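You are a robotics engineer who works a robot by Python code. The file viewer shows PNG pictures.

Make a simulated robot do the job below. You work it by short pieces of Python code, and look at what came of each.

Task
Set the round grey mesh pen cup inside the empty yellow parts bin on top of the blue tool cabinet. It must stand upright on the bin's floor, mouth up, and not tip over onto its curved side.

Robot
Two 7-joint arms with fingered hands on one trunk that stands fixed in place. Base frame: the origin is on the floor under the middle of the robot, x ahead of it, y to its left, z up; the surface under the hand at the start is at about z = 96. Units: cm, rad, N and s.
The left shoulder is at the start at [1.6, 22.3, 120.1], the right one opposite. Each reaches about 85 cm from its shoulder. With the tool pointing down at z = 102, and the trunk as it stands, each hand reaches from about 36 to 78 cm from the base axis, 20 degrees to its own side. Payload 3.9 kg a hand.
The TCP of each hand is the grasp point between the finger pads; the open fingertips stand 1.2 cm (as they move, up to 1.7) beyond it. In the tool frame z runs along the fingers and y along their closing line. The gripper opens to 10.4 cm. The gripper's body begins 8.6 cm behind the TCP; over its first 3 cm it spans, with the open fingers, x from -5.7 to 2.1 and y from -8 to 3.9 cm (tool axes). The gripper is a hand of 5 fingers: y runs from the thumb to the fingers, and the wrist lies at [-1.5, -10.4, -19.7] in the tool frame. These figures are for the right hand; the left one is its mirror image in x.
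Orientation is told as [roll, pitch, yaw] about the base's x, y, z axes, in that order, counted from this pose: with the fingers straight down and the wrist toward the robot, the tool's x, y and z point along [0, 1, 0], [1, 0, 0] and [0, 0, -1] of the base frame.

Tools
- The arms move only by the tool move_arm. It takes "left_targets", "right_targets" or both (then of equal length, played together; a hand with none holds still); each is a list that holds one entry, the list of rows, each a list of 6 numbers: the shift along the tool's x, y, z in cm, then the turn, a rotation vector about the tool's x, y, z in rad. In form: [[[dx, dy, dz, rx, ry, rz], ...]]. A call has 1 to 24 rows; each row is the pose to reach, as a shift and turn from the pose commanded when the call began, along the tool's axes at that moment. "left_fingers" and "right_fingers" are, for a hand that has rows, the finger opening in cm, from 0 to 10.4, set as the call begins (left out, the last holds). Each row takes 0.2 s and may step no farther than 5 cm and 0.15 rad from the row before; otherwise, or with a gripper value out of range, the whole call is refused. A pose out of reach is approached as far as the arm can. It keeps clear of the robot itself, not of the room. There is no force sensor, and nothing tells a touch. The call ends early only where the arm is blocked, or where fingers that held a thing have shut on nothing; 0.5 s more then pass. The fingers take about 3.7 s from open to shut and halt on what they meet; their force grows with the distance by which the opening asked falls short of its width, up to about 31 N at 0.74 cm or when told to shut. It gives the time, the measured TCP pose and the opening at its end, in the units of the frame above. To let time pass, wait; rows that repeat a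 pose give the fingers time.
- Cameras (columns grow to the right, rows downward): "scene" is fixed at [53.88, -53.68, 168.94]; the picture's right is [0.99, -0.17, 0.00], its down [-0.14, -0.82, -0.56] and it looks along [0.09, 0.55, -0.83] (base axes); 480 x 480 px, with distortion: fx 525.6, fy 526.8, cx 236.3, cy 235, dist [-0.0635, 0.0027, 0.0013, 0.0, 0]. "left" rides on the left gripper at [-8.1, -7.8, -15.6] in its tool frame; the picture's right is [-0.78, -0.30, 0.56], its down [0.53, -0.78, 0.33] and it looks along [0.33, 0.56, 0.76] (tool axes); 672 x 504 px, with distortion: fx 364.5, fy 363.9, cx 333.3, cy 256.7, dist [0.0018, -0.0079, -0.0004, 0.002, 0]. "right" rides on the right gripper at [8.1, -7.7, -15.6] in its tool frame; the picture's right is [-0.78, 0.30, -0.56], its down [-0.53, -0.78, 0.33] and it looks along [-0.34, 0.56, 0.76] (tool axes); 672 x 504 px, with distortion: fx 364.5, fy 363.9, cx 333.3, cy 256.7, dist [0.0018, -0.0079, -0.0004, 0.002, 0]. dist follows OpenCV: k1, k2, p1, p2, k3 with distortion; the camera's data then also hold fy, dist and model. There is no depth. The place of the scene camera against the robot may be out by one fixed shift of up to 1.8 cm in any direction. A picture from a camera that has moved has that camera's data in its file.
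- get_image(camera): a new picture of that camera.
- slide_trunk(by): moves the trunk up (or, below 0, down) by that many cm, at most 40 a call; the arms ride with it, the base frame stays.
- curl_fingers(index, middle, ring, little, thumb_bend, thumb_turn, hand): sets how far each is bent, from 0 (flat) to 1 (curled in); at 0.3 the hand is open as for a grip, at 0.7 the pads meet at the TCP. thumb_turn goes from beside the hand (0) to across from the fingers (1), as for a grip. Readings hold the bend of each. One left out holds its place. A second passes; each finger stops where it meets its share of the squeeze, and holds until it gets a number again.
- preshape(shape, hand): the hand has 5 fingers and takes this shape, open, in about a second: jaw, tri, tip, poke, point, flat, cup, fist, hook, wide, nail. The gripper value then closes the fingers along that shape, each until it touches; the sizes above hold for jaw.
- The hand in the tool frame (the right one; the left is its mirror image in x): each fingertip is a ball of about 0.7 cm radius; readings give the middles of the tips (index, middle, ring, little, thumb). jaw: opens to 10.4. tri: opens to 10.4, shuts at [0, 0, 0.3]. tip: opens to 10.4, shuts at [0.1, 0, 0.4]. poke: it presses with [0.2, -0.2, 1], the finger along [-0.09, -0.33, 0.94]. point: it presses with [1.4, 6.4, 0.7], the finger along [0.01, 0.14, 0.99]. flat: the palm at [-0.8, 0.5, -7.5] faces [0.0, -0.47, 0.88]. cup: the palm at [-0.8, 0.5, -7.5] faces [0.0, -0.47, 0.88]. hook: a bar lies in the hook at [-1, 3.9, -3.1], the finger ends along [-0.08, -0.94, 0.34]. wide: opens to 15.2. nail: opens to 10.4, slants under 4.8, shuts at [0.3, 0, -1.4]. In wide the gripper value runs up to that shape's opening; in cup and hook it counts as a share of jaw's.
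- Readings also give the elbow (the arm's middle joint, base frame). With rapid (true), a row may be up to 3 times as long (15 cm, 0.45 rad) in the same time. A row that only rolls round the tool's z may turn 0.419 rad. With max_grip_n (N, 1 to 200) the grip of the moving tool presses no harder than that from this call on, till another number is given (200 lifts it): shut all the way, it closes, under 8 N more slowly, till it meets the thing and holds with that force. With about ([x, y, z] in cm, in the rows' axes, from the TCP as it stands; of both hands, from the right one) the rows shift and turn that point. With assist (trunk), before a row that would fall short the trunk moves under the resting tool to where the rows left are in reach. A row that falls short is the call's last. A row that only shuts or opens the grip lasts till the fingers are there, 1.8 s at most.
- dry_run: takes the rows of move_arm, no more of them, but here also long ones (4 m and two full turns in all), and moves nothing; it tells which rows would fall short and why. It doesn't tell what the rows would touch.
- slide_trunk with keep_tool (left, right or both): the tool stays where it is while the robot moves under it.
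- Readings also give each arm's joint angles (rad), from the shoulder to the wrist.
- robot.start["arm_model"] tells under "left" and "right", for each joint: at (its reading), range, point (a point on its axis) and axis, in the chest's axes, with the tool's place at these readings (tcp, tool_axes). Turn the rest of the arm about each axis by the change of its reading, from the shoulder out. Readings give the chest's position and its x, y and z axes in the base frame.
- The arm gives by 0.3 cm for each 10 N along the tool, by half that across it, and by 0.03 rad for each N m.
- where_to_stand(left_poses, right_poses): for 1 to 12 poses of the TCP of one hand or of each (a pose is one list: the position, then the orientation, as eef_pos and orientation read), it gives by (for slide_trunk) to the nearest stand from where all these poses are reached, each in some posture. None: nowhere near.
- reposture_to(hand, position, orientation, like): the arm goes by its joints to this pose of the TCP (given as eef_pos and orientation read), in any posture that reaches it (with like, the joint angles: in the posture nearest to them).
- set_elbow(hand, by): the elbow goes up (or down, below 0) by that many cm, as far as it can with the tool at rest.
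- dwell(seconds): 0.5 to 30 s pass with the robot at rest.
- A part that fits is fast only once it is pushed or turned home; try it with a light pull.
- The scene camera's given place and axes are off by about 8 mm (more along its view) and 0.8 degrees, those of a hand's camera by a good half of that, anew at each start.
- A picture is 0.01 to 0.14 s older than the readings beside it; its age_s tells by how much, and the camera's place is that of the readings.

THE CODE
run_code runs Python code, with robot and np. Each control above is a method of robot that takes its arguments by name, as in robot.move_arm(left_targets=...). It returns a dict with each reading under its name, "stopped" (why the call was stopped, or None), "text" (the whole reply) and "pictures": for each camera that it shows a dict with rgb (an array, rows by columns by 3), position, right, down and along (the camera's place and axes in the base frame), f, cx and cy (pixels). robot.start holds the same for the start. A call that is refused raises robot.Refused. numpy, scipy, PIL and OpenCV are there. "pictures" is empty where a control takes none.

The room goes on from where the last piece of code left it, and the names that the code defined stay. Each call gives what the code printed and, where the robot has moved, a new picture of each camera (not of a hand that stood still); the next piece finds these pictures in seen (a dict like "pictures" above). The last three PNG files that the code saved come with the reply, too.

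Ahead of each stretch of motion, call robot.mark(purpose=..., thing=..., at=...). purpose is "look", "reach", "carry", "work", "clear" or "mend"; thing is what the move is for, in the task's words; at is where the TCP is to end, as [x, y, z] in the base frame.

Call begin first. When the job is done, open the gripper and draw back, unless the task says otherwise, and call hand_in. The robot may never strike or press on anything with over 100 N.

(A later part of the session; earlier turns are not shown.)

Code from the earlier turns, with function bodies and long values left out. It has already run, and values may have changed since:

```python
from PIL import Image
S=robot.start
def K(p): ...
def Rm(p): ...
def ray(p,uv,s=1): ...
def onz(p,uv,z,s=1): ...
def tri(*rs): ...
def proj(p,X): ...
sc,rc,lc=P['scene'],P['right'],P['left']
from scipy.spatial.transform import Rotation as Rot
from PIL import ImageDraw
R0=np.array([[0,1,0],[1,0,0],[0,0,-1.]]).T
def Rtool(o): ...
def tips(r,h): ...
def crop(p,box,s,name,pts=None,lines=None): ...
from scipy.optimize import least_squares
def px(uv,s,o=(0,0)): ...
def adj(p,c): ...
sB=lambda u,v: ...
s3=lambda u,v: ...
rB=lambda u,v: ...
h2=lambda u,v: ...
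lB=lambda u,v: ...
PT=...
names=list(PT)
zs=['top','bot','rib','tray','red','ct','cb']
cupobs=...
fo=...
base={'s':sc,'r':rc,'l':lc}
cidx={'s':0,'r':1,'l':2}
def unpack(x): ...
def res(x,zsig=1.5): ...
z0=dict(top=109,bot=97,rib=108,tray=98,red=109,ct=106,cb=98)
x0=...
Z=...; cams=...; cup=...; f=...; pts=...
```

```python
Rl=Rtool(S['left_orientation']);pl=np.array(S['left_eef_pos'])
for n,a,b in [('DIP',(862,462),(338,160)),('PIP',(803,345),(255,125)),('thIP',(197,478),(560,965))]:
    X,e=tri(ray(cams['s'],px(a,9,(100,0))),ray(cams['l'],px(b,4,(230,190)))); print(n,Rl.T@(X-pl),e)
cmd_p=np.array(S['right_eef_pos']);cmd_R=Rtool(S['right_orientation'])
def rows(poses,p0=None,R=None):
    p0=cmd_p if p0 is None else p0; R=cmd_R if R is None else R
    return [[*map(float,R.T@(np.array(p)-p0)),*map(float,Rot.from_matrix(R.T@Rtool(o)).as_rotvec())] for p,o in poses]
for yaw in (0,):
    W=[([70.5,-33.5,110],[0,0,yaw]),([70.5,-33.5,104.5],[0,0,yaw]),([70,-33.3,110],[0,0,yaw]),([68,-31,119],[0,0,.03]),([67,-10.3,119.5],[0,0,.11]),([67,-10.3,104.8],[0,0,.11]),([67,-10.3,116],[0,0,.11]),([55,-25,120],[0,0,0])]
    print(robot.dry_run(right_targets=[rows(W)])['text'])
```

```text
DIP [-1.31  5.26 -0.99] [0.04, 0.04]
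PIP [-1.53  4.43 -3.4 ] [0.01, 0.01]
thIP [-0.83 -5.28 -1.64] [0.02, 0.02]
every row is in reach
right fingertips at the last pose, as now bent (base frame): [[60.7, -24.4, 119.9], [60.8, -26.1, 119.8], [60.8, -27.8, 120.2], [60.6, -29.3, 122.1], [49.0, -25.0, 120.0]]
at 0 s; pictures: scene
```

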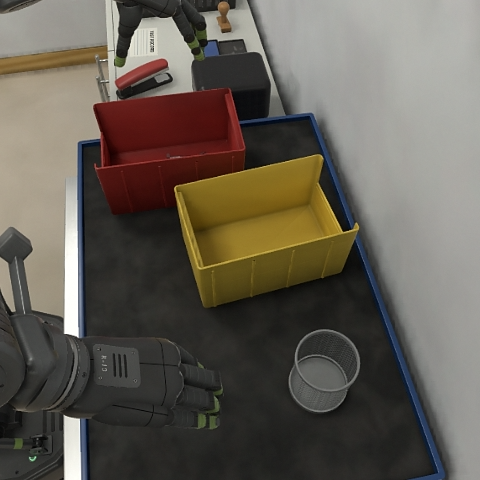

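```python
from scipy.special import comb
def ease(n): 
    t=np.arange(1,n+1)/n; return t*t*(3-2*t)
def bez(C,m=400):
    C=np.array(C,float);t=np.linspace(0,1,m)[:,None];k=len(C)-1
    return sum(comb(k,i)*t**i*(1-t)**(k-i)*C[i] for i in range(k+1))
def sample(path,o0,o1,n):
    s=np.r_[0,np.cumsum(np.linalg.norm(np.diff(path,axis=0),axis=1))];s/=s[-1]
    return [(np.array([np.interp(u,s,path[:,j]) for j in range(3)]),np.array(o0)*(1-u)+np.array(o1)*u) for u in ease(n)]
cmd_o=np.array(S['right_orientation'])
def go(poses,**kw):
    global cmd_p,cmd_R,cmd_o,last
    last=robot.move_arm(right_targets=[rows(poses)],**kw)
    cmd_p=np.array(poses[-1][0],float);cmd_o=np.array(poses[-1][1],float);cmd_R=Rtool(cmd_o)
    print('stopped',last['stopped'],'t',last['t'],'cmd',cmd_p)
    for k in last:
        if k.startswith('right') or k.startswith('chest p'): print(k,last[k])
    return last
T=[70.4,-33.5,109.5]
robot.mark(purpose='reach',thing='round grey mesh pen cup',at=[70.5,-33.5,104.5])
r1=go(sample(bez([cmd_p,[66,-34.3,114.5],T]),cmd_o,[0,0,0],11))
```

```text
stopped None t 3.4 cmd [ 70.4 -33.5 109.5]
right_eef_pos [70.34, -33.6, 109.57]
right_orientation [0.0, 0.004, 0.001]
right_gripper_width 10.39
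right_shape jaw
right_bend [0.3, 0.3, 0.3, 0.3, 0.3, 0.97]
right_fingertips [[0.61, 5.76, 0.27], [-1.17, 5.9, 0.38], [-2.81, 5.96, 0.02], [-4.36, 5.71, -1.85], [0.02, -5.9, 0.18]]
right_joint angles [1.573, 0.529, -1.038, 0.752, -2.073, 1.265, -2.995]
right_elbow [30.59, -37.51, 120.62]
right joints allow a turn about the tool's z of [1.047, 0.0]
chest position [-2.01, -0.13, 120.22]
at 3 s; pictures: scene, right
```

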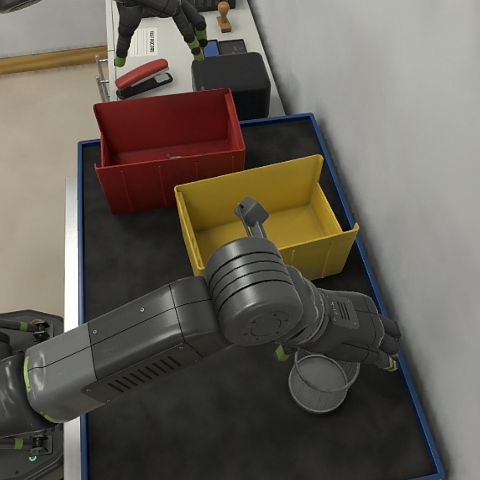

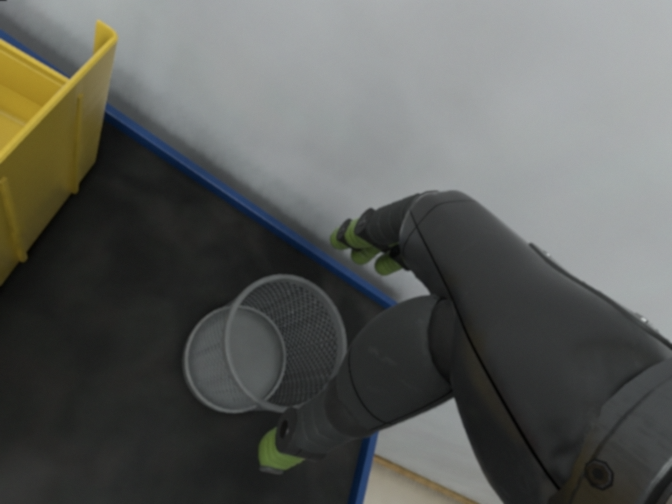

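```python
rc1=seen['right'];sc1=seen['scene']
def circ(c,r,z):
    a=np.linspace(0,2*np.pi,80);return np.c_[c[0]+r*np.cos(a),c[1]+r*np.sin(a),np.full(80,z)]
q=adj(rc1,f.x[6:12])
crop(q,(170,260,360,430),6,'a.png',lines=[circ(cup,cup[2],Z['ct']),circ(cup,cup[3],Z['cb'])])
crop(q,(0,0,150,290),4,'b.png',pts=[pts[k] for k in ('fr','rb3','rb4','rt3','rt4')])
crop(adj(sc1,f.x[:6]),(260,300,420,430),7,'c.png',pts=tips(r1,'right'))
```

```text
at 3 s; pictures: a.png, b.png, c.png
```

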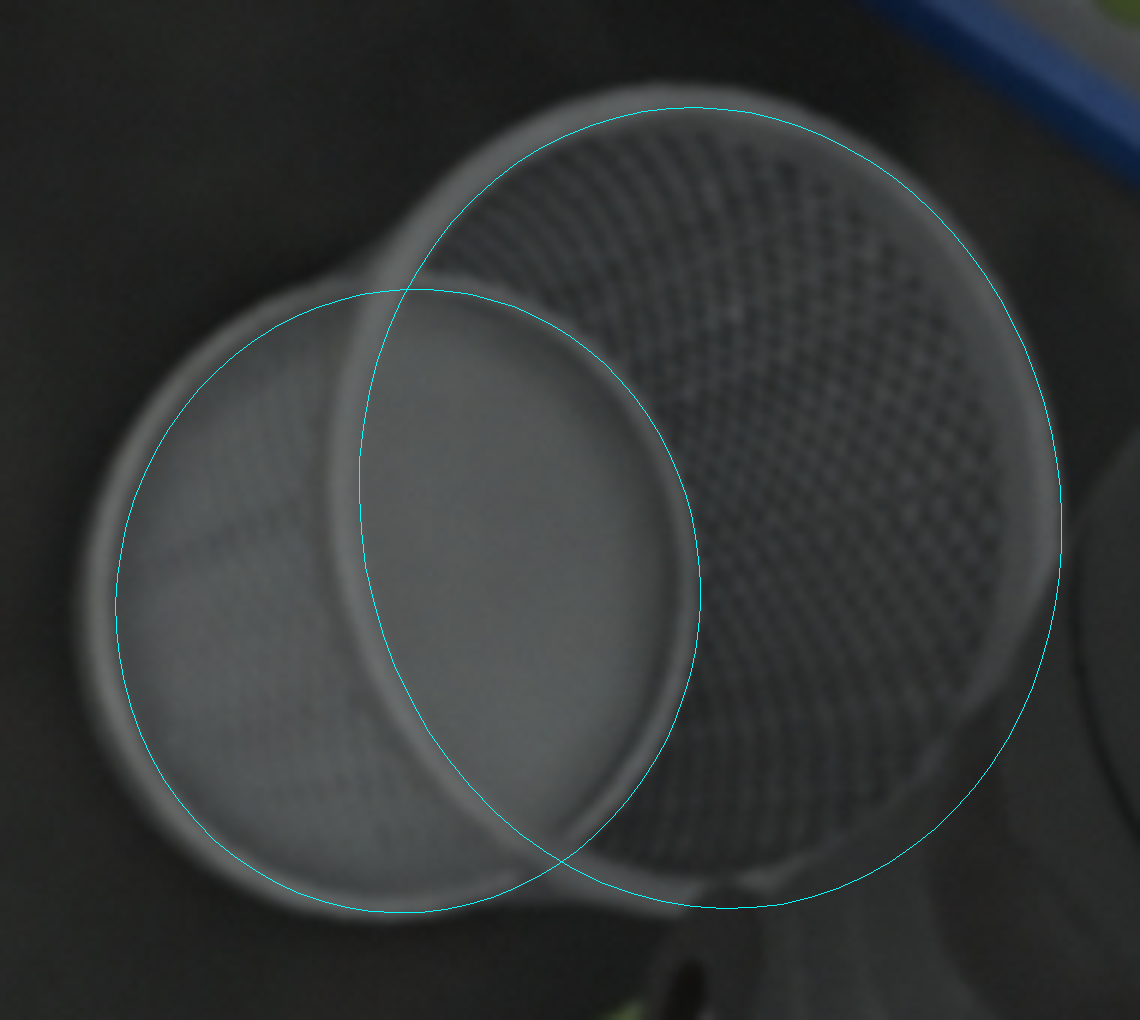

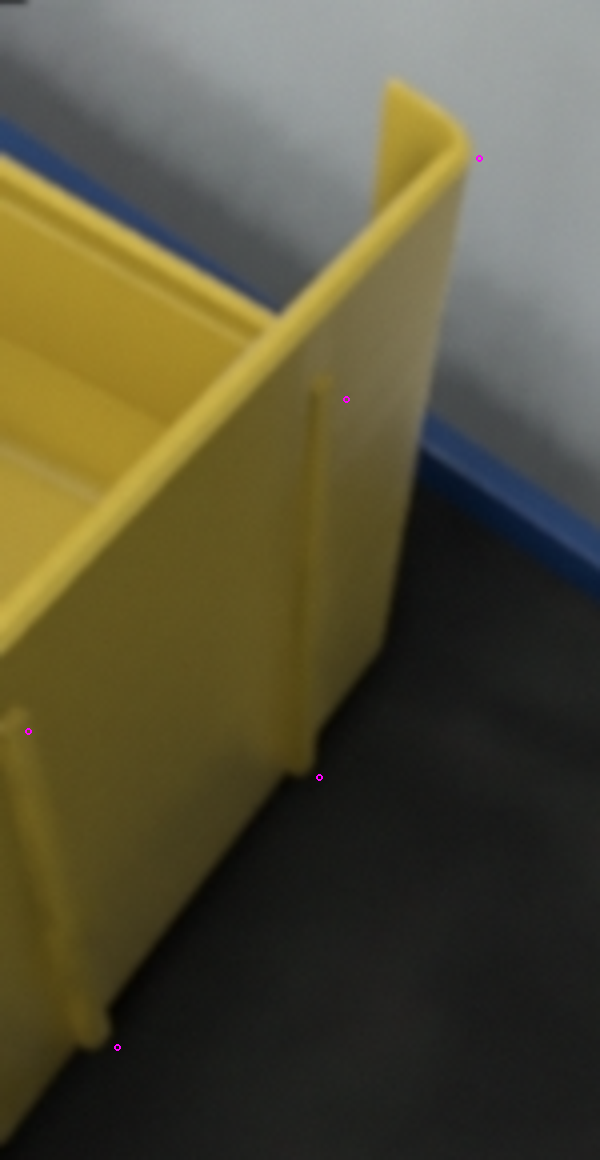

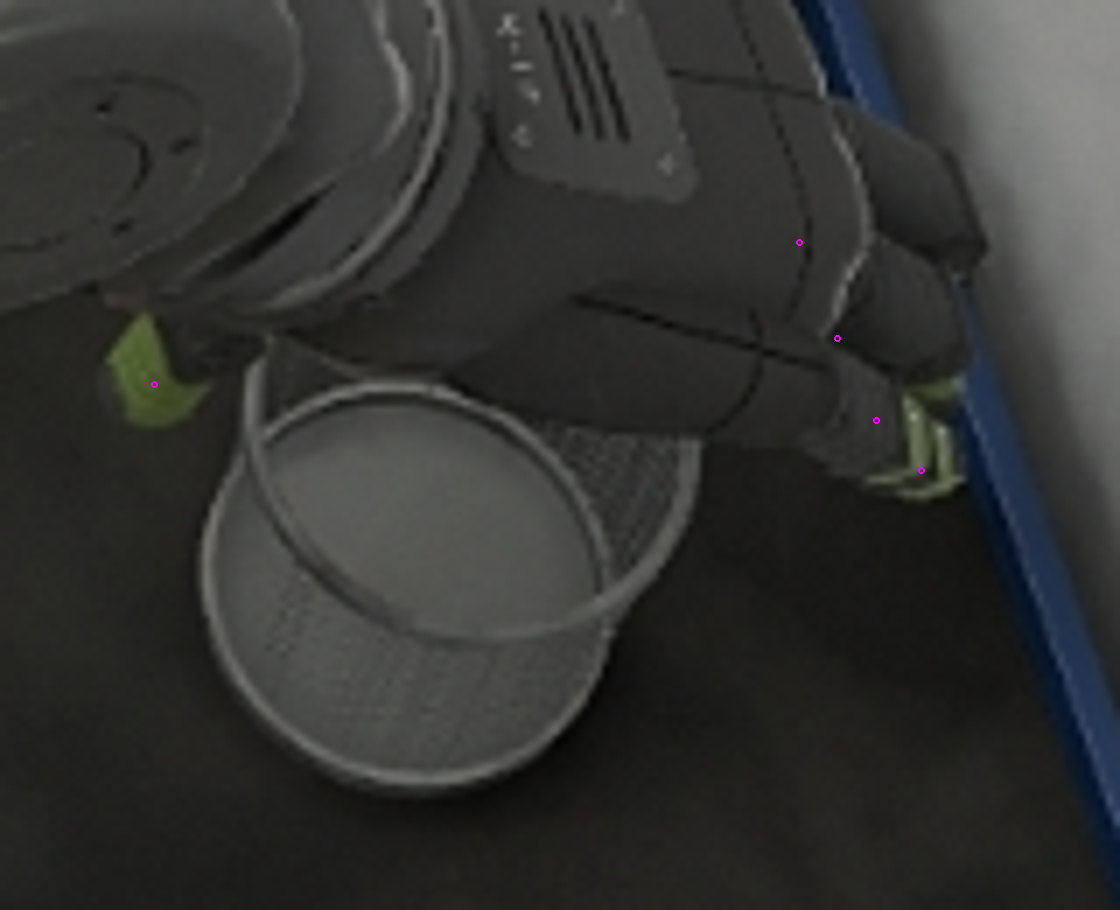

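```python
base['r1']=rc1;cidx['r1']=1
cupobs['r1']={'ct':[px(u,6,(170,260)) for u in [(675,94),(344,480),(1048,500),(440,200),(900,172),(420,745),(650,895),(1010,330)]],
              'cb':[px(u,6,(170,260)) for u in [(102,600),(385,900),(690,590),(450,283),(195,370),(190,815),(610,375),(630,780)]]}
for k,u in dict(fr=(460,147),rb3=(95,1046),rb4=(303,774),rt3=(16,716),rt4=(323,383)).items(): PT[k][1].append(('r1',px(u,4)))
fo['s'].append((tips(r1,'right')[4],px((155,386),7,(260,300))))
f=least_squares(res,f.x,args=(1,),x_scale='jac'); cams,Z,cup,dz,pts=unpack(f.x)
sd=np.sqrt(np.diag(np.linalg.inv(f.jac.T@f.jac)))
print('cost',f.cost,len(f.fun)-len(x0)); print(f.x[:18].reshape(3,6)*[1,1,1,57,57,57]); print({k:round(float(v),2) for k,v in Z.items()},cup,dz); print('sd',sd[18:30])
for n in names[:4]: print(n,pts[n],end='; ')
binc=np.mean([pts[n] for n in names[:4]],0);print(binc)
W=[([70.5,-33.3,104.5],[0,0,0]),([70,-33.3,110],[0,0,0]),([68,-31,119],[0,0,.03]),([67,-10.3,119.5],[0,0,.11]),([67,-10.3,104.8],[0,0,.11]),([67,-10.3,116],[0,0,.11]),([55,-25,120],[0,0,0])]
print(robot.dry_run(right_targets=[rows(W)])['text'])
```

```text
cost 22.528010863451584 103
[[ 1.39  1.23 -0.49  0.15 -0.34  0.01]
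 [ 0.5  -0.21  0.33 -0.3  -0.01  0.35]
 [-0.07 -0.32  0.3   0.4  -0.03 -0.25]]
{'top': 108.15, 'bot': 96.48, 'rib': 107.11, 'tray': 96.44, 'red': 108.13, 'ct': 105.52, 'cb': 96.85} [ 70.63 -33.63   3.98   3.96] 0.012392789940077352
sd [0.2  0.22 0.2  0.29 0.23 0.18 0.2  0.07 0.06 0.02 0.02 0.16]
nr [ 56.49 -19.45 108.15]; nl [ 54.85  -5.   108.15]; fl [ 77.54  -2.41 108.15]; fr [ 79.19 -16.7  108.15]; [ 67.02 -10.89 108.15]
every row is in reach
right fingertips at the last pose, as now bent (base frame): [[60.7, -24.4, 119.9], [60.8, -26.1, 119.8], [60.8, -27.8, 120.2], [60.6, -29.3, 122.1], [49.0, -24.9, 120.0]]
at 3 s; pictures: scene
```

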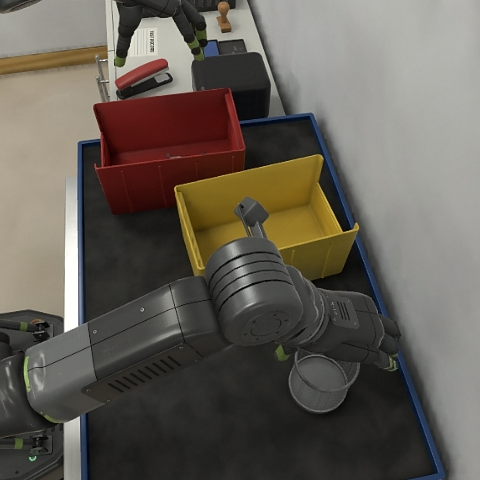

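```python
G=[70.68,-33.25,104.35]
robot.mark(purpose='reach',thing='round grey mesh pen cup',at=G)
r2=go(sample(bez([cmd_p,G]),cmd_o,[0,0,0],5))
if r2['stopped'] is None:
    r3=go([(G,[0,0,0])],right_fingers=6.8,max_grip_n=10)
    q=adj(r3['pictures']['right'] if r3['pictures'] else robot.get_image(camera='right')['pictures']['right'],f.x[6:12])
    crop(q,(190,200,450,490),4,'a.png',pts=tips(r3,'right'),lines=[circ(cup,cup[2],Z['ct']),circ(cup,cup[3],Z['cb'])])
```

```text
stopped None t 4.7 cmd [ 70.68 -33.25 104.35]
right_eef_pos [70.5, -33.29, 104.53]
right_orientation [0.0, 0.004, 0.001]
right_gripper_width 10.39
right_shape jaw
right_bend [0.3, 0.3, 0.3, 0.3, 0.3, 0.97]
right_fingertips [[0.61, 5.76, 0.27], [-1.17, 5.9, 0.38], [-2.81, 5.96, 0.02], [-4.36, 5.71, -1.85], [0.02, -5.9, 0.18]]
right_joint angles [1.482, 0.546, -1.054, 0.789, -2.08, 1.182, -2.964]
right_elbow [30.6, -37.8, 117.79]
right joints allow a turn about the tool's z of [1.047, 0.0]
chest position [-2.0, -0.13, 120.22]
stopped None t 6.2 cmd [ 70.68 -33.25 104.35]
right_eef_pos [70.52, -33.26, 104.53]
right_orientation [0.0, 0.002, 0.001]
right_gripper_width 7.28
right_shape jaw
right_bend [0.42, 0.41, 0.45, 0.46, 0.43, 0.99]
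right_fingertips [[0.61, 4.3, 0.43], [-1.21, 4.37, 0.37], [-2.74, 3.96, 0.04], [-4.2, 4.17, -1.27], [0.01, -4.28, 0.26]]
right_joint angles [1.48, 0.546, -1.054, 0.791, -2.08, 1.182, -2.964]
right_elbow [30.6, -37.8, 117.79]
right joints allow a turn about the tool's z of [1.047, 0.0]
chest position [-2.0, -0.13, 120.22]
at 6 s; pictures: scene, right, a.png
```

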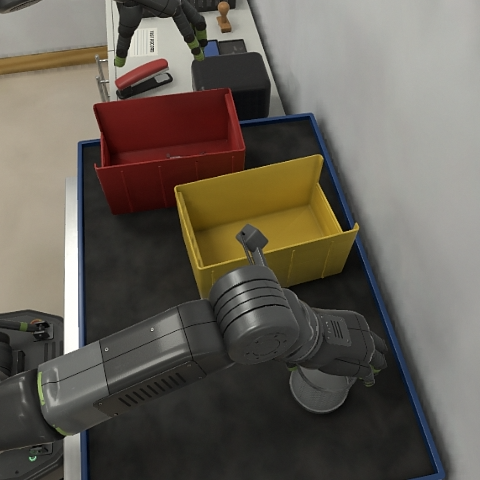

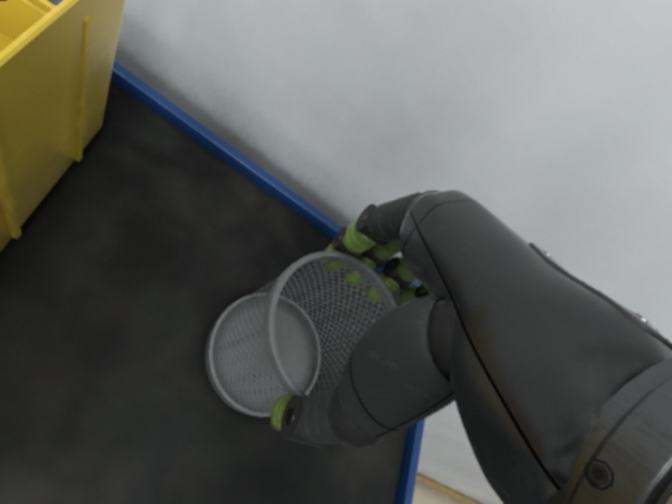

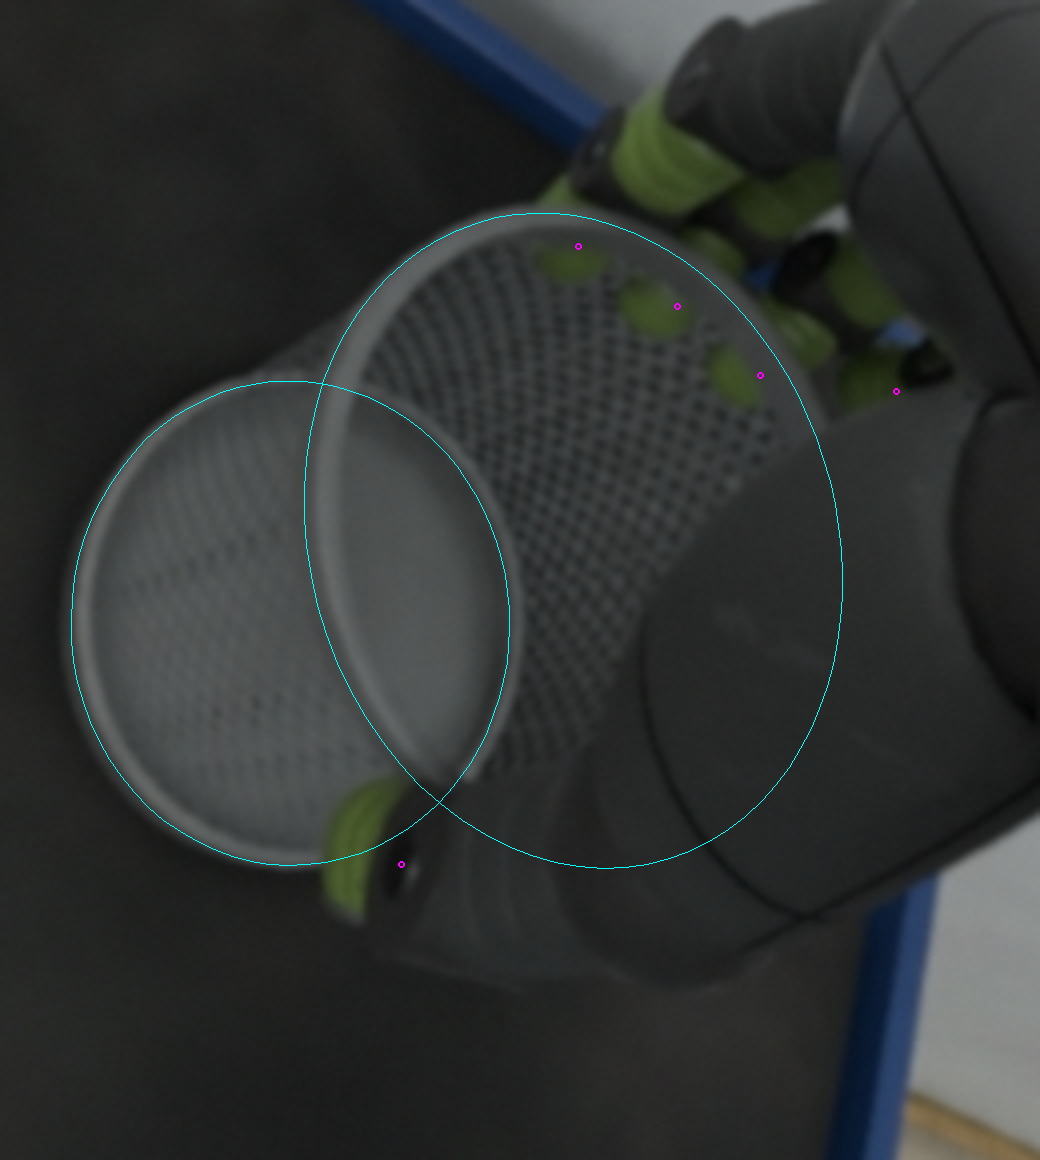

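```python
g_img=seen['right']
robot.mark(purpose='carry',thing='round grey mesh pen cup',at=[67.2,-10.0,104.7])
r4=go(sample(bez([cmd_p,[70.3,-33.2,109]]),cmd_o,[0,0,0],4))
c_tool=Rtool(r3['right_orientation']).T@(np.array([cup[0],cup[1]-0.15,Z['ct']])-r3['right_eef_pos'])
def held(r):
    R=Rtool(r['right_orientation']);p=np.array(r['right_eef_pos'])
    return [p+circ(c_tool,3.97,c_tool[2]+d)@R.T for d in (0,Z['ct']-Z['cb'])]
im=robot.get_image(camera='right')['pictures']['right']
crop(adj(im,f.x[6:12]),(190,200,450,490),4,'a.png',pts=tips(r4,'right'),lines=held(r4))
```

```text
stopped None t 7.5 cmd [ 70.3 -33.2 109. ]
right_eef_pos [70.14, -33.23, 109.14]
right_orientation [0.0, 0.004, 0.001]
right_gripper_width 7.27
right_shape jaw
right_bend [0.42, 0.41, 0.45, 0.46, 0.43, 0.99]
right_fingertips [[0.61, 4.3, 0.43], [-1.21, 4.37, 0.37], [-2.77, 3.84, -0.08], [-4.2, 4.17, -1.27], [0.01, -4.28, 0.26]]
right_joint angles [1.564, 0.539, -1.056, 0.778, -2.065, 1.258, -2.974]
right_elbow [30.74, -37.51, 120.2]
right joints allow a turn about the tool's z of [1.047, 0.0]
chest position [-1.98, -0.13, 120.22]
at 8 s; pictures: scene, right, a.png
```

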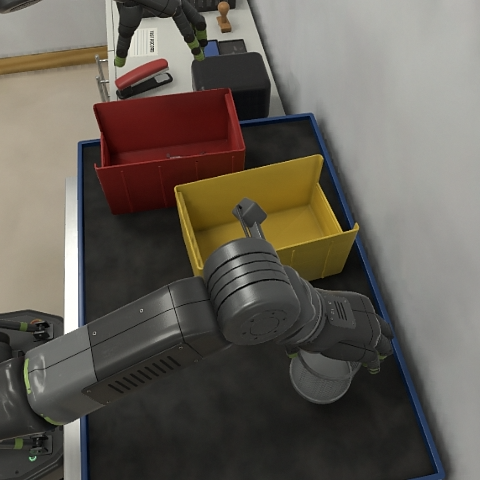

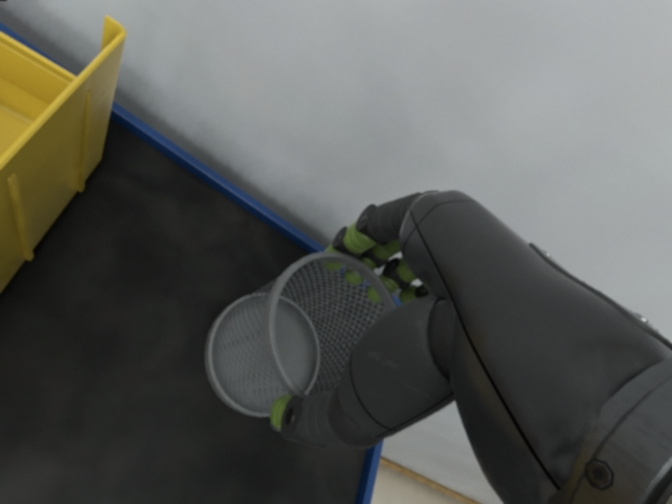

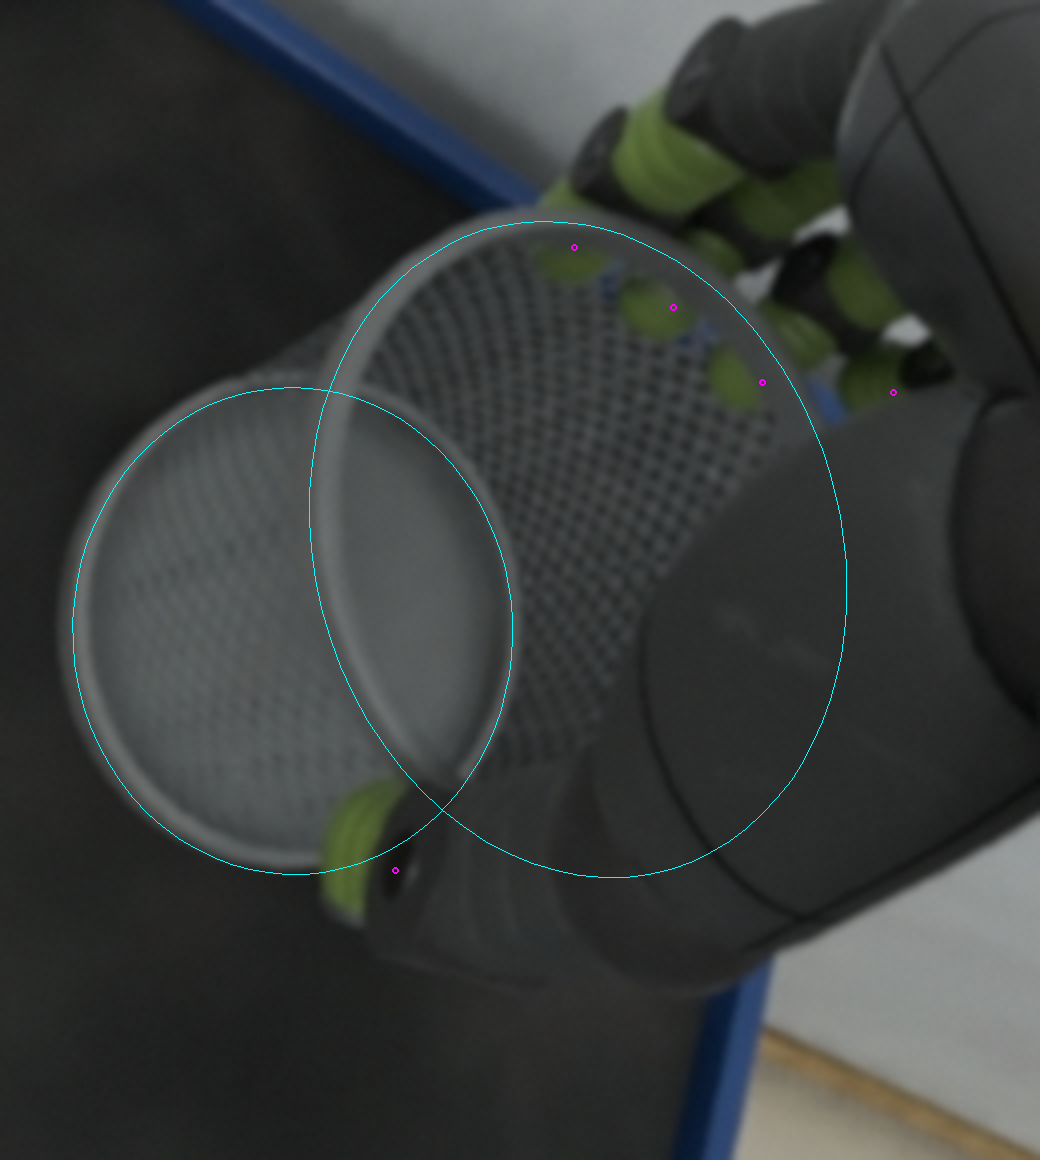

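```python
A=[67.2,-9.9,118.5];yaw=0.11
path=bez([cmd_p,[68.8,-33.2,120],[67,-31,122],[67,-16,121],A])
poses=sample(path,cmd_o,[0,0,yaw],16)
for p,o in poses: print(p, 'cup bottom over bin top',round(p[2]-8.5-108.3,1))
d=robot.dry_run(right_targets=[rows(poses)]);print(d['text'])
if 'every row is in reach' in d['text']:
    robot.mark(purpose='carry',thing='round grey mesh pen cup',at=[67.2,-9.9,104.7])
    r5=go(poses)
    im=robot.get_image(camera='right')['pictures']['right']
    rim=np.array([pts[k] for k in ('nr','nl','fl','fr','nr')])
    rim=np.vstack([np.linspace(a,b,20) for a,b in zip(rim[:-1],rim[1:])])
    crop(adj(im,f.x[6:12]),(0,0,672,504),2,'a.png',lines=held(r5)+[rim])
```

```text
[ 70.25 -33.2  109.35] cup bottom over bin top -7.4
[ 70.11 -33.19 110.35] cup bottom over bin top -6.4
[ 69.86 -33.12 111.9 ] cup bottom over bin top -4.9
[ 69.5  -32.89 113.88] cup bottom over bin top -2.9
[ 69.01 -32.26 116.15] cup bottom over bin top -0.7
[ 68.43 -30.79 118.29] cup bottom over bin top 1.5
[ 67.91 -28.39 119.73] cup bottom over bin top 2.9
[ 67.55 -25.53 120.4 ] cup bottom over bin top 3.6
[ 67.33 -22.58 120.58] cup bottom over bin top 3.8
[ 67.2  -19.72 120.48] cup bottom over bin top 3.7
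[ 67.14 -17.05 120.2 ] cup bottom over bin top 3.4
[ 67.13 -14.68 119.81] cup bottom over bin top 3.0
[ 67.14 -12.69 119.38] cup bottom over bin top 2.6
[ 67.17 -11.18 118.96] cup bottom over bin top 2.2
[ 67.19 -10.23 118.63] cup bottom over bin top 1.8
[ 67.2  -9.9 118.5] cup bottom over bin top 1.7
every row is in reach
right fingertips at the last pose, as now bent (base frame): [[71.3, -8.8, 118.3], [71.6, -10.5, 118.3], [71.3, -12.2, 118.7], [71.7, -13.6, 119.9], [62.8, -10.3, 118.4]]
stopped stopped in row 7 (right hand): the held thing left the tool; the commanded pose is now the measured one t 9.2 cmd [ 67.2  -9.9 118.5]
right_eef_pos [68.17, -29.9, 119.03]
right_orientation [0.002, -0.002, 0.03]
right_gripper_width 6.91
right_shape jaw
right_bend [0.44, 0.44, 0.44, 0.44, 0.43, 1.0]
right_fingertips [[0.62, 4.02, 0.39], [-1.06, 4.15, 0.44], [-2.8, 4.18, 0.01], [-4.2, 4.36, -1.33], [-0.1, -4.08, 0.34]]
right_joint angles [1.733, 0.497, -1.061, 0.794, -2.035, 1.426, -2.951]
right_elbow [31.0, -36.45, 125.0]
right joints allow a turn about the tool's z of [1.047, 0.0]
chest position [-2.15, -0.01, 120.12]
at 10 s; pictures: scene, right, a.png
```

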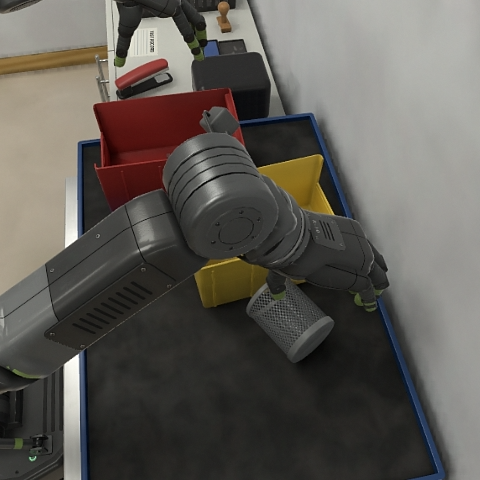

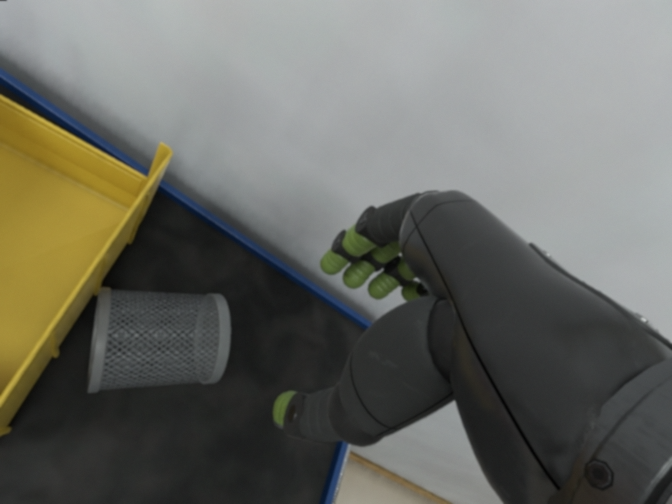

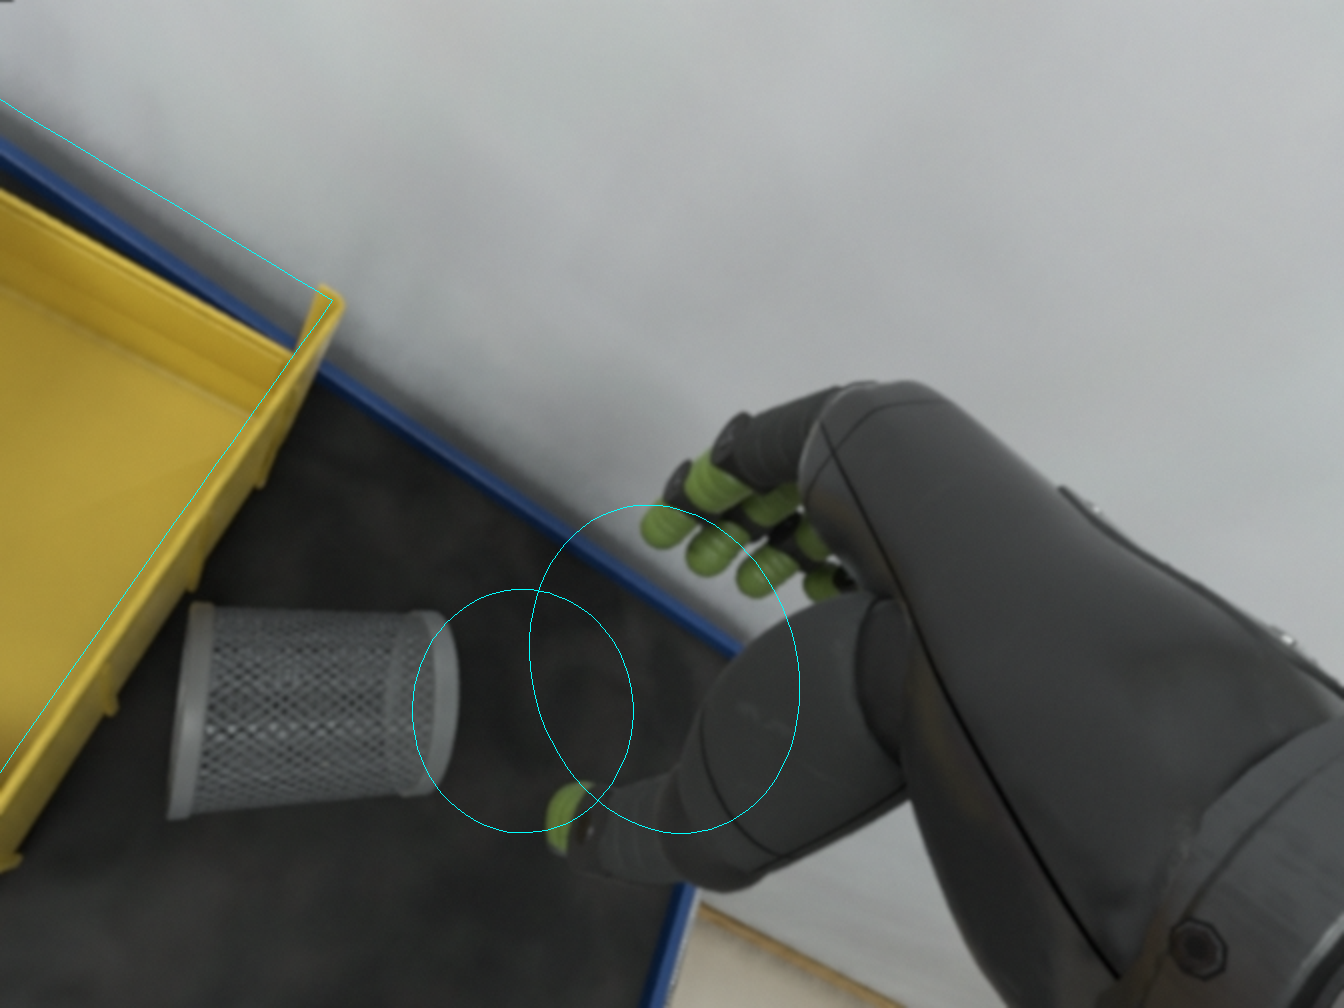

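```python
import time
cmd_p=np.array(r5['right_eef_pos']);cmd_o=np.array(r5['right_orientation']);cmd_R=Rtool(cmd_o)
print(r5['text'])
a=robot.get_image(camera='scene');time.sleep(1.5)
b=robot.get_image(camera='scene');c=robot.get_image(camera='right');l=robot.get_image(camera='left')
print(a['t'],b['t'],c['text'])
sc2=b['pictures']['scene'];rc2=c['pictures']['right'];lc2=l['pictures']['left']
print(np.abs(a['pictures']['scene']['rgb'].astype(float)-sc2['rgb'])[270:370,240:340].mean(),np.abs(seen['scene']['rgb'].astype(float)-sc2['rgb'])[270:370,240:340].mean())
crop(adj(sc2,f.x[:6]),(190,250,350,380),7,'a.png',pts=[pts[k] for k in ('rb1','rb2','rb3','rt1','nr')])
crop(rc2,(60,260,260,420),6,'b.png')
crop(adj(lc2,f.x[12:18]),(420,0,672,310),4,'c.png',pts=[pts[k] for k in ('nl','fl')])
```

```text
t: 9.2
left_eef_pos: [55.16, 10.54, 120.23]
left_orientation: [0.002, 0.001, -0.002]
left_gripper_width: 10.36
left_shape: jaw
left_bend: [0.3, 0.3, 0.3, 0.3, 0.3, 0.97]
left_fingertips: [[-0.6, 5.79, 0.26], [1.06, 5.89, 0.36], [2.85, 6.06, 0.02], [4.3, 5.75, -1.92], [0.01, -5.89, 0.2]]
left_joint angles: [1.627, 0.394, -0.958, 1.525, 0.972, -1.84, 0.869]
left_elbow: [32.35, 33.47, 122.36]
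right_eef_pos: [68.17, -29.9, 119.03]
right_orientation: [0.002, -0.002, 0.03]
right_gripper_width: 6.91
right_shape: jaw
right_bend: [0.44, 0.44, 0.44, 0.44, 0.43, 1.0]
right_fingertips: [[0.62, 4.02, 0.39], [-1.06, 4.15, 0.44], [-2.8, 4.18, 0.01], [-4.2, 4.36, -1.33], [-0.1, -4.08, 0.34]]
right_joint angles: [1.733, 0.497, -1.061, 0.794, -2.035, 1.426, -2.951]
right_elbow: [31.0, -36.45, 125.0]
right joints allow a turn about the tool's z of: [1.047, 0.0]
trunk travel left (down, up): [-31.6, 7.6]
chest position: [-2.15, -0.01, 120.12]
chest axes: [[0.9997, 0.0, -0.0245], [0.0, 1.0, 0.0001], [0.0245, -0.0001, 0.9997]]
stopped in row 7 (right hand): the held thing left the tool; the commanded pose is now the measured one
Traceback (most recent call last):
  File "code13", line 7, in <module>
    print(a['t'],b['t'],c['text'])
          ~^^^^^
KeyError: 't'
at 10 s; pictures: none, as the robot has not moved
```

```python
sc2=b['pictures']['scene'];rc2=c['pictures']['right'];lc2=l['pictures']['left']
print(c['text'],rc2['position'],seen['right']['position'])
print(np.abs(a['pictures']['scene']['rgb'].astype(float)-sc2['rgb'])[270:370,240:340].mean(),np.abs(seen['scene']['rgb'].astype(float)-sc2['rgb'])[270:370,240:340].mean())
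crop(adj(sc2,f.x[:6]),(190,250,350,380),7,'a.png',pts=[pts[k] for k in ('rb1','rb2','rb3','rt1','nr')])
crop(rc2,(60,260,260,420),6,'b.png')
crop(adj(lc2,f.x[12:18]),(420,0,672,310),4,'c.png',pts=[pts[k] for k in ('nl','fl')])
```

```text
taken [ 60.1  -22.28 134.5 ] [ 60.08 -22.26 134.53]
0.8182333333333334 9.910833333333333
at 10 s; pictures: a.png, b.png, c.png
```

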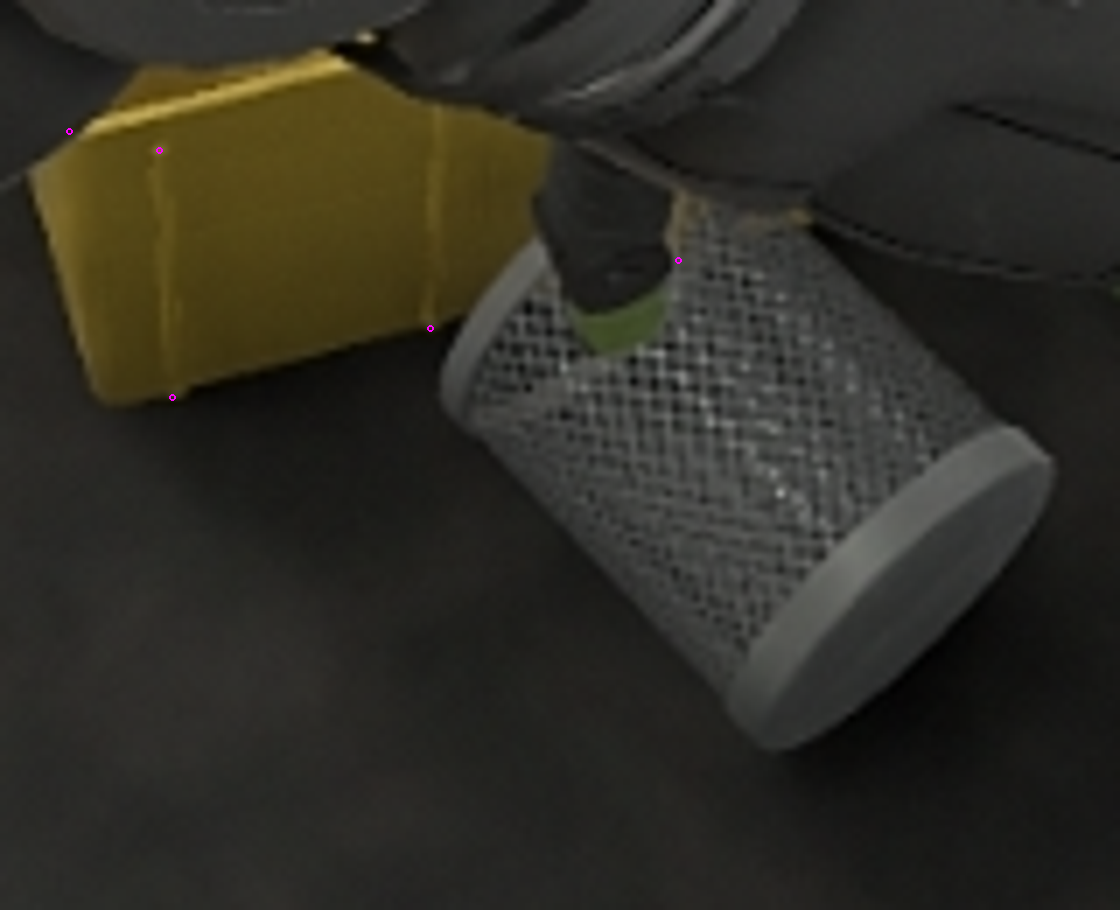

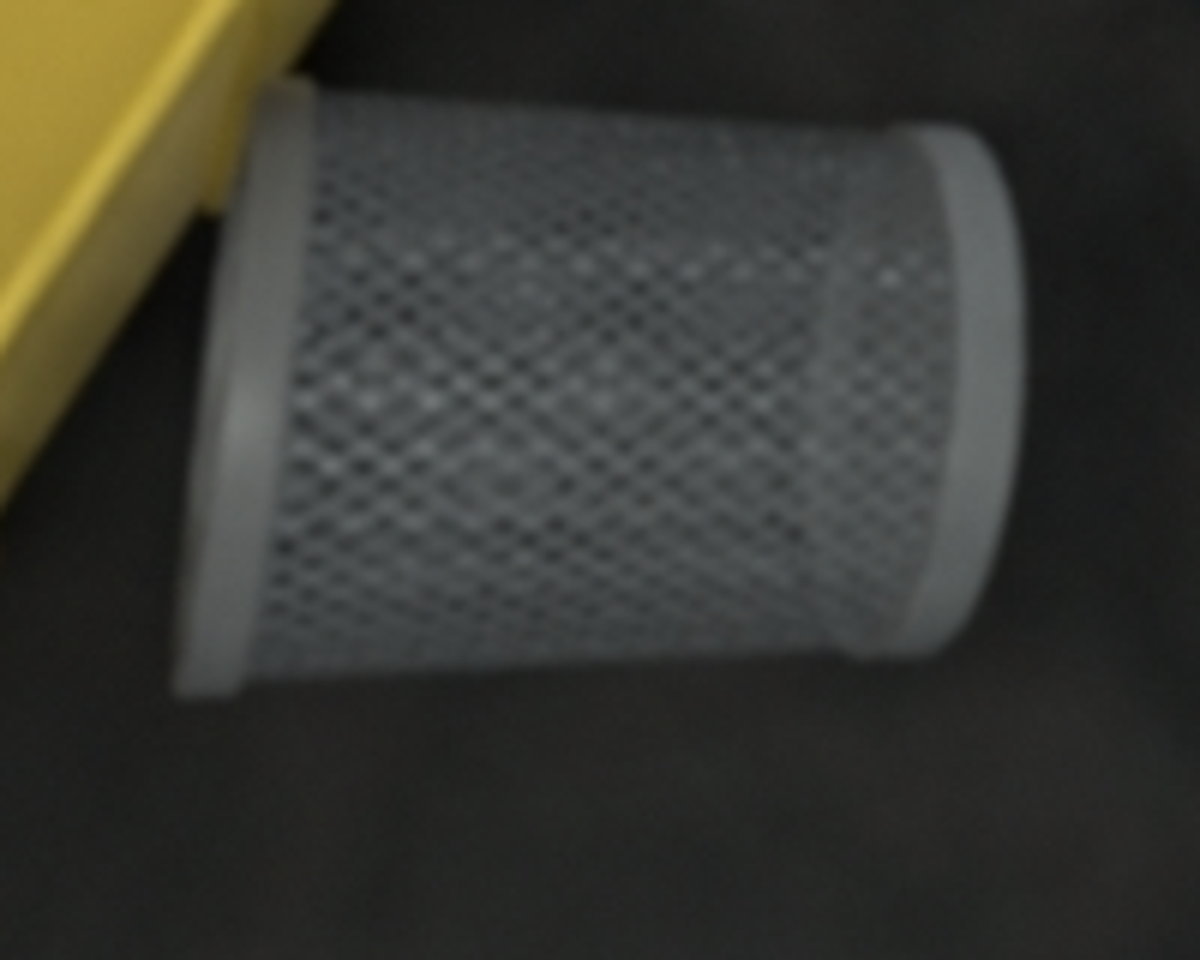

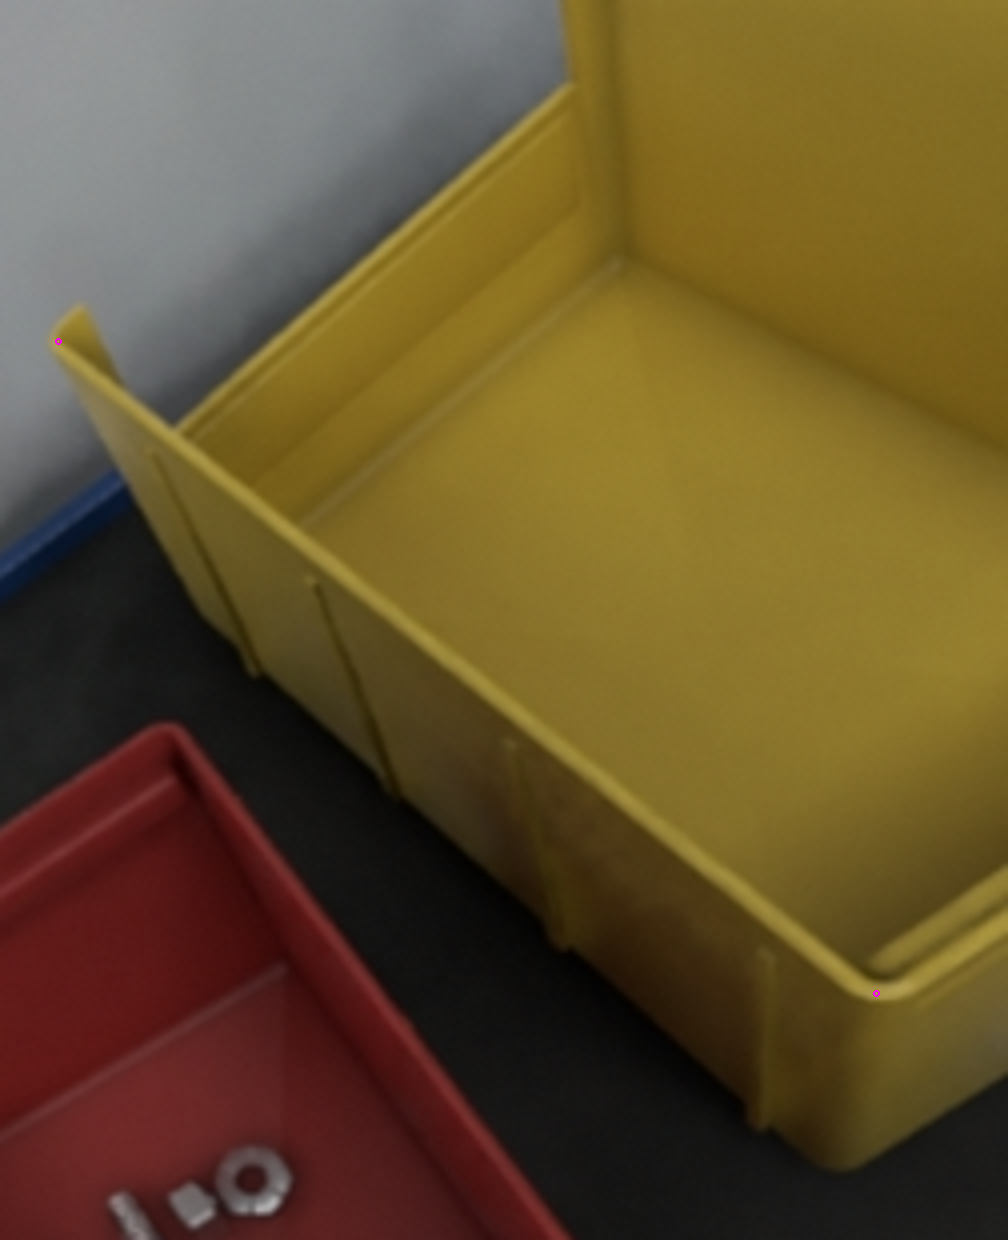

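```python
from scipy.spatial import ConvexHull
qs=adj(sc2,f.x[:6]);qr=adj(rc2,f.x[6:12])
def ring(c,ax,r,n=90):
    ax=np.array(ax,float);ax/=np.linalg.norm(ax)
    u=np.cross(ax,[0,0,1.] if abs(ax[2])<.9 else [1.,0,0]);u/=np.linalg.norm(u);v=np.cross(ax,u)
    t=np.linspace(0,2*np.pi,n)[:,None];return c+r*(np.cos(t)*u+np.sin(t)*v)
def sil(cam,c,ax,r,L,uvs):
    Q=proj(cam,np.vstack([ring(c+ax*L/2,ax,r),ring(c-ax*L/2,ax,r)]));E=ConvexHull(Q).equations
    return [(E[:,:2]@u+E[:,2]).max() for u in uvs]
so=[px(u,7,(190,250)) for u in [(441,385),(465,320),(535,243),(462,428),(735,722),(780,750),(850,718),(950,640),(1030,545),(1054,470),(1020,430)]]
ro=[px(u,6,(60,260)) for u in [(175,680),(205,697),(186,500),(205,300),(250,105),(295,78),(940,123),(1005,190),(1026,340),(1005,540),(955,635),(880,657)]]
def rs(x):
    c=np.array(x[:3]);ax=np.array([np.cos(x[3]),np.sin(x[3]),0])
    return np.r_[sil(qs,c,ax,x[4],x[5],so),sil(qr,c,ax,x[4],x[5],ro)]
g=least_squares(rs,[68,-25,100.3,2.1,4.15,9.6]);print(g.x,np.degrees(g.x[3]),g.fun)
cc=g.x[:3].copy();cax=np.array([np.cos(g.x[3]),np.sin(g.x[3]),0]);CR,CL=g.x[4:6]
print('mouth',cc+cax*CL/2,'base',cc-cax*CL/2)
L_=[ring(cc+cax*CL/2,cax,CR),ring(cc-cax*CL/2,cax,CR)]
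crop(qs,(190,250,350,380),6,'a.png',lines=L_);crop(qr,(0,130,260,450),4,'b.png',lines=L_,pts=[pts[k] for k in ('rb1','rb2','rb3','rb4','fr')])
```

```text
[ 69.47 -24.24 100.04   2.09   4.08   9.72] 119.92204762220604 [ 0.43  0.97  0.04  0.18  0.29 -0.96 -0.14  0.85  0.55 -0.85 -0.17 -0.69  0.16  0.24  1.2  -1.28  0.03  0.76 -0.57  0.06  0.7  -0.64 -0.28]
mouth [ 67.04 -20.03 100.04] base [ 71.89 -28.45 100.04]
at 10 s; pictures: a.png, b.png
```

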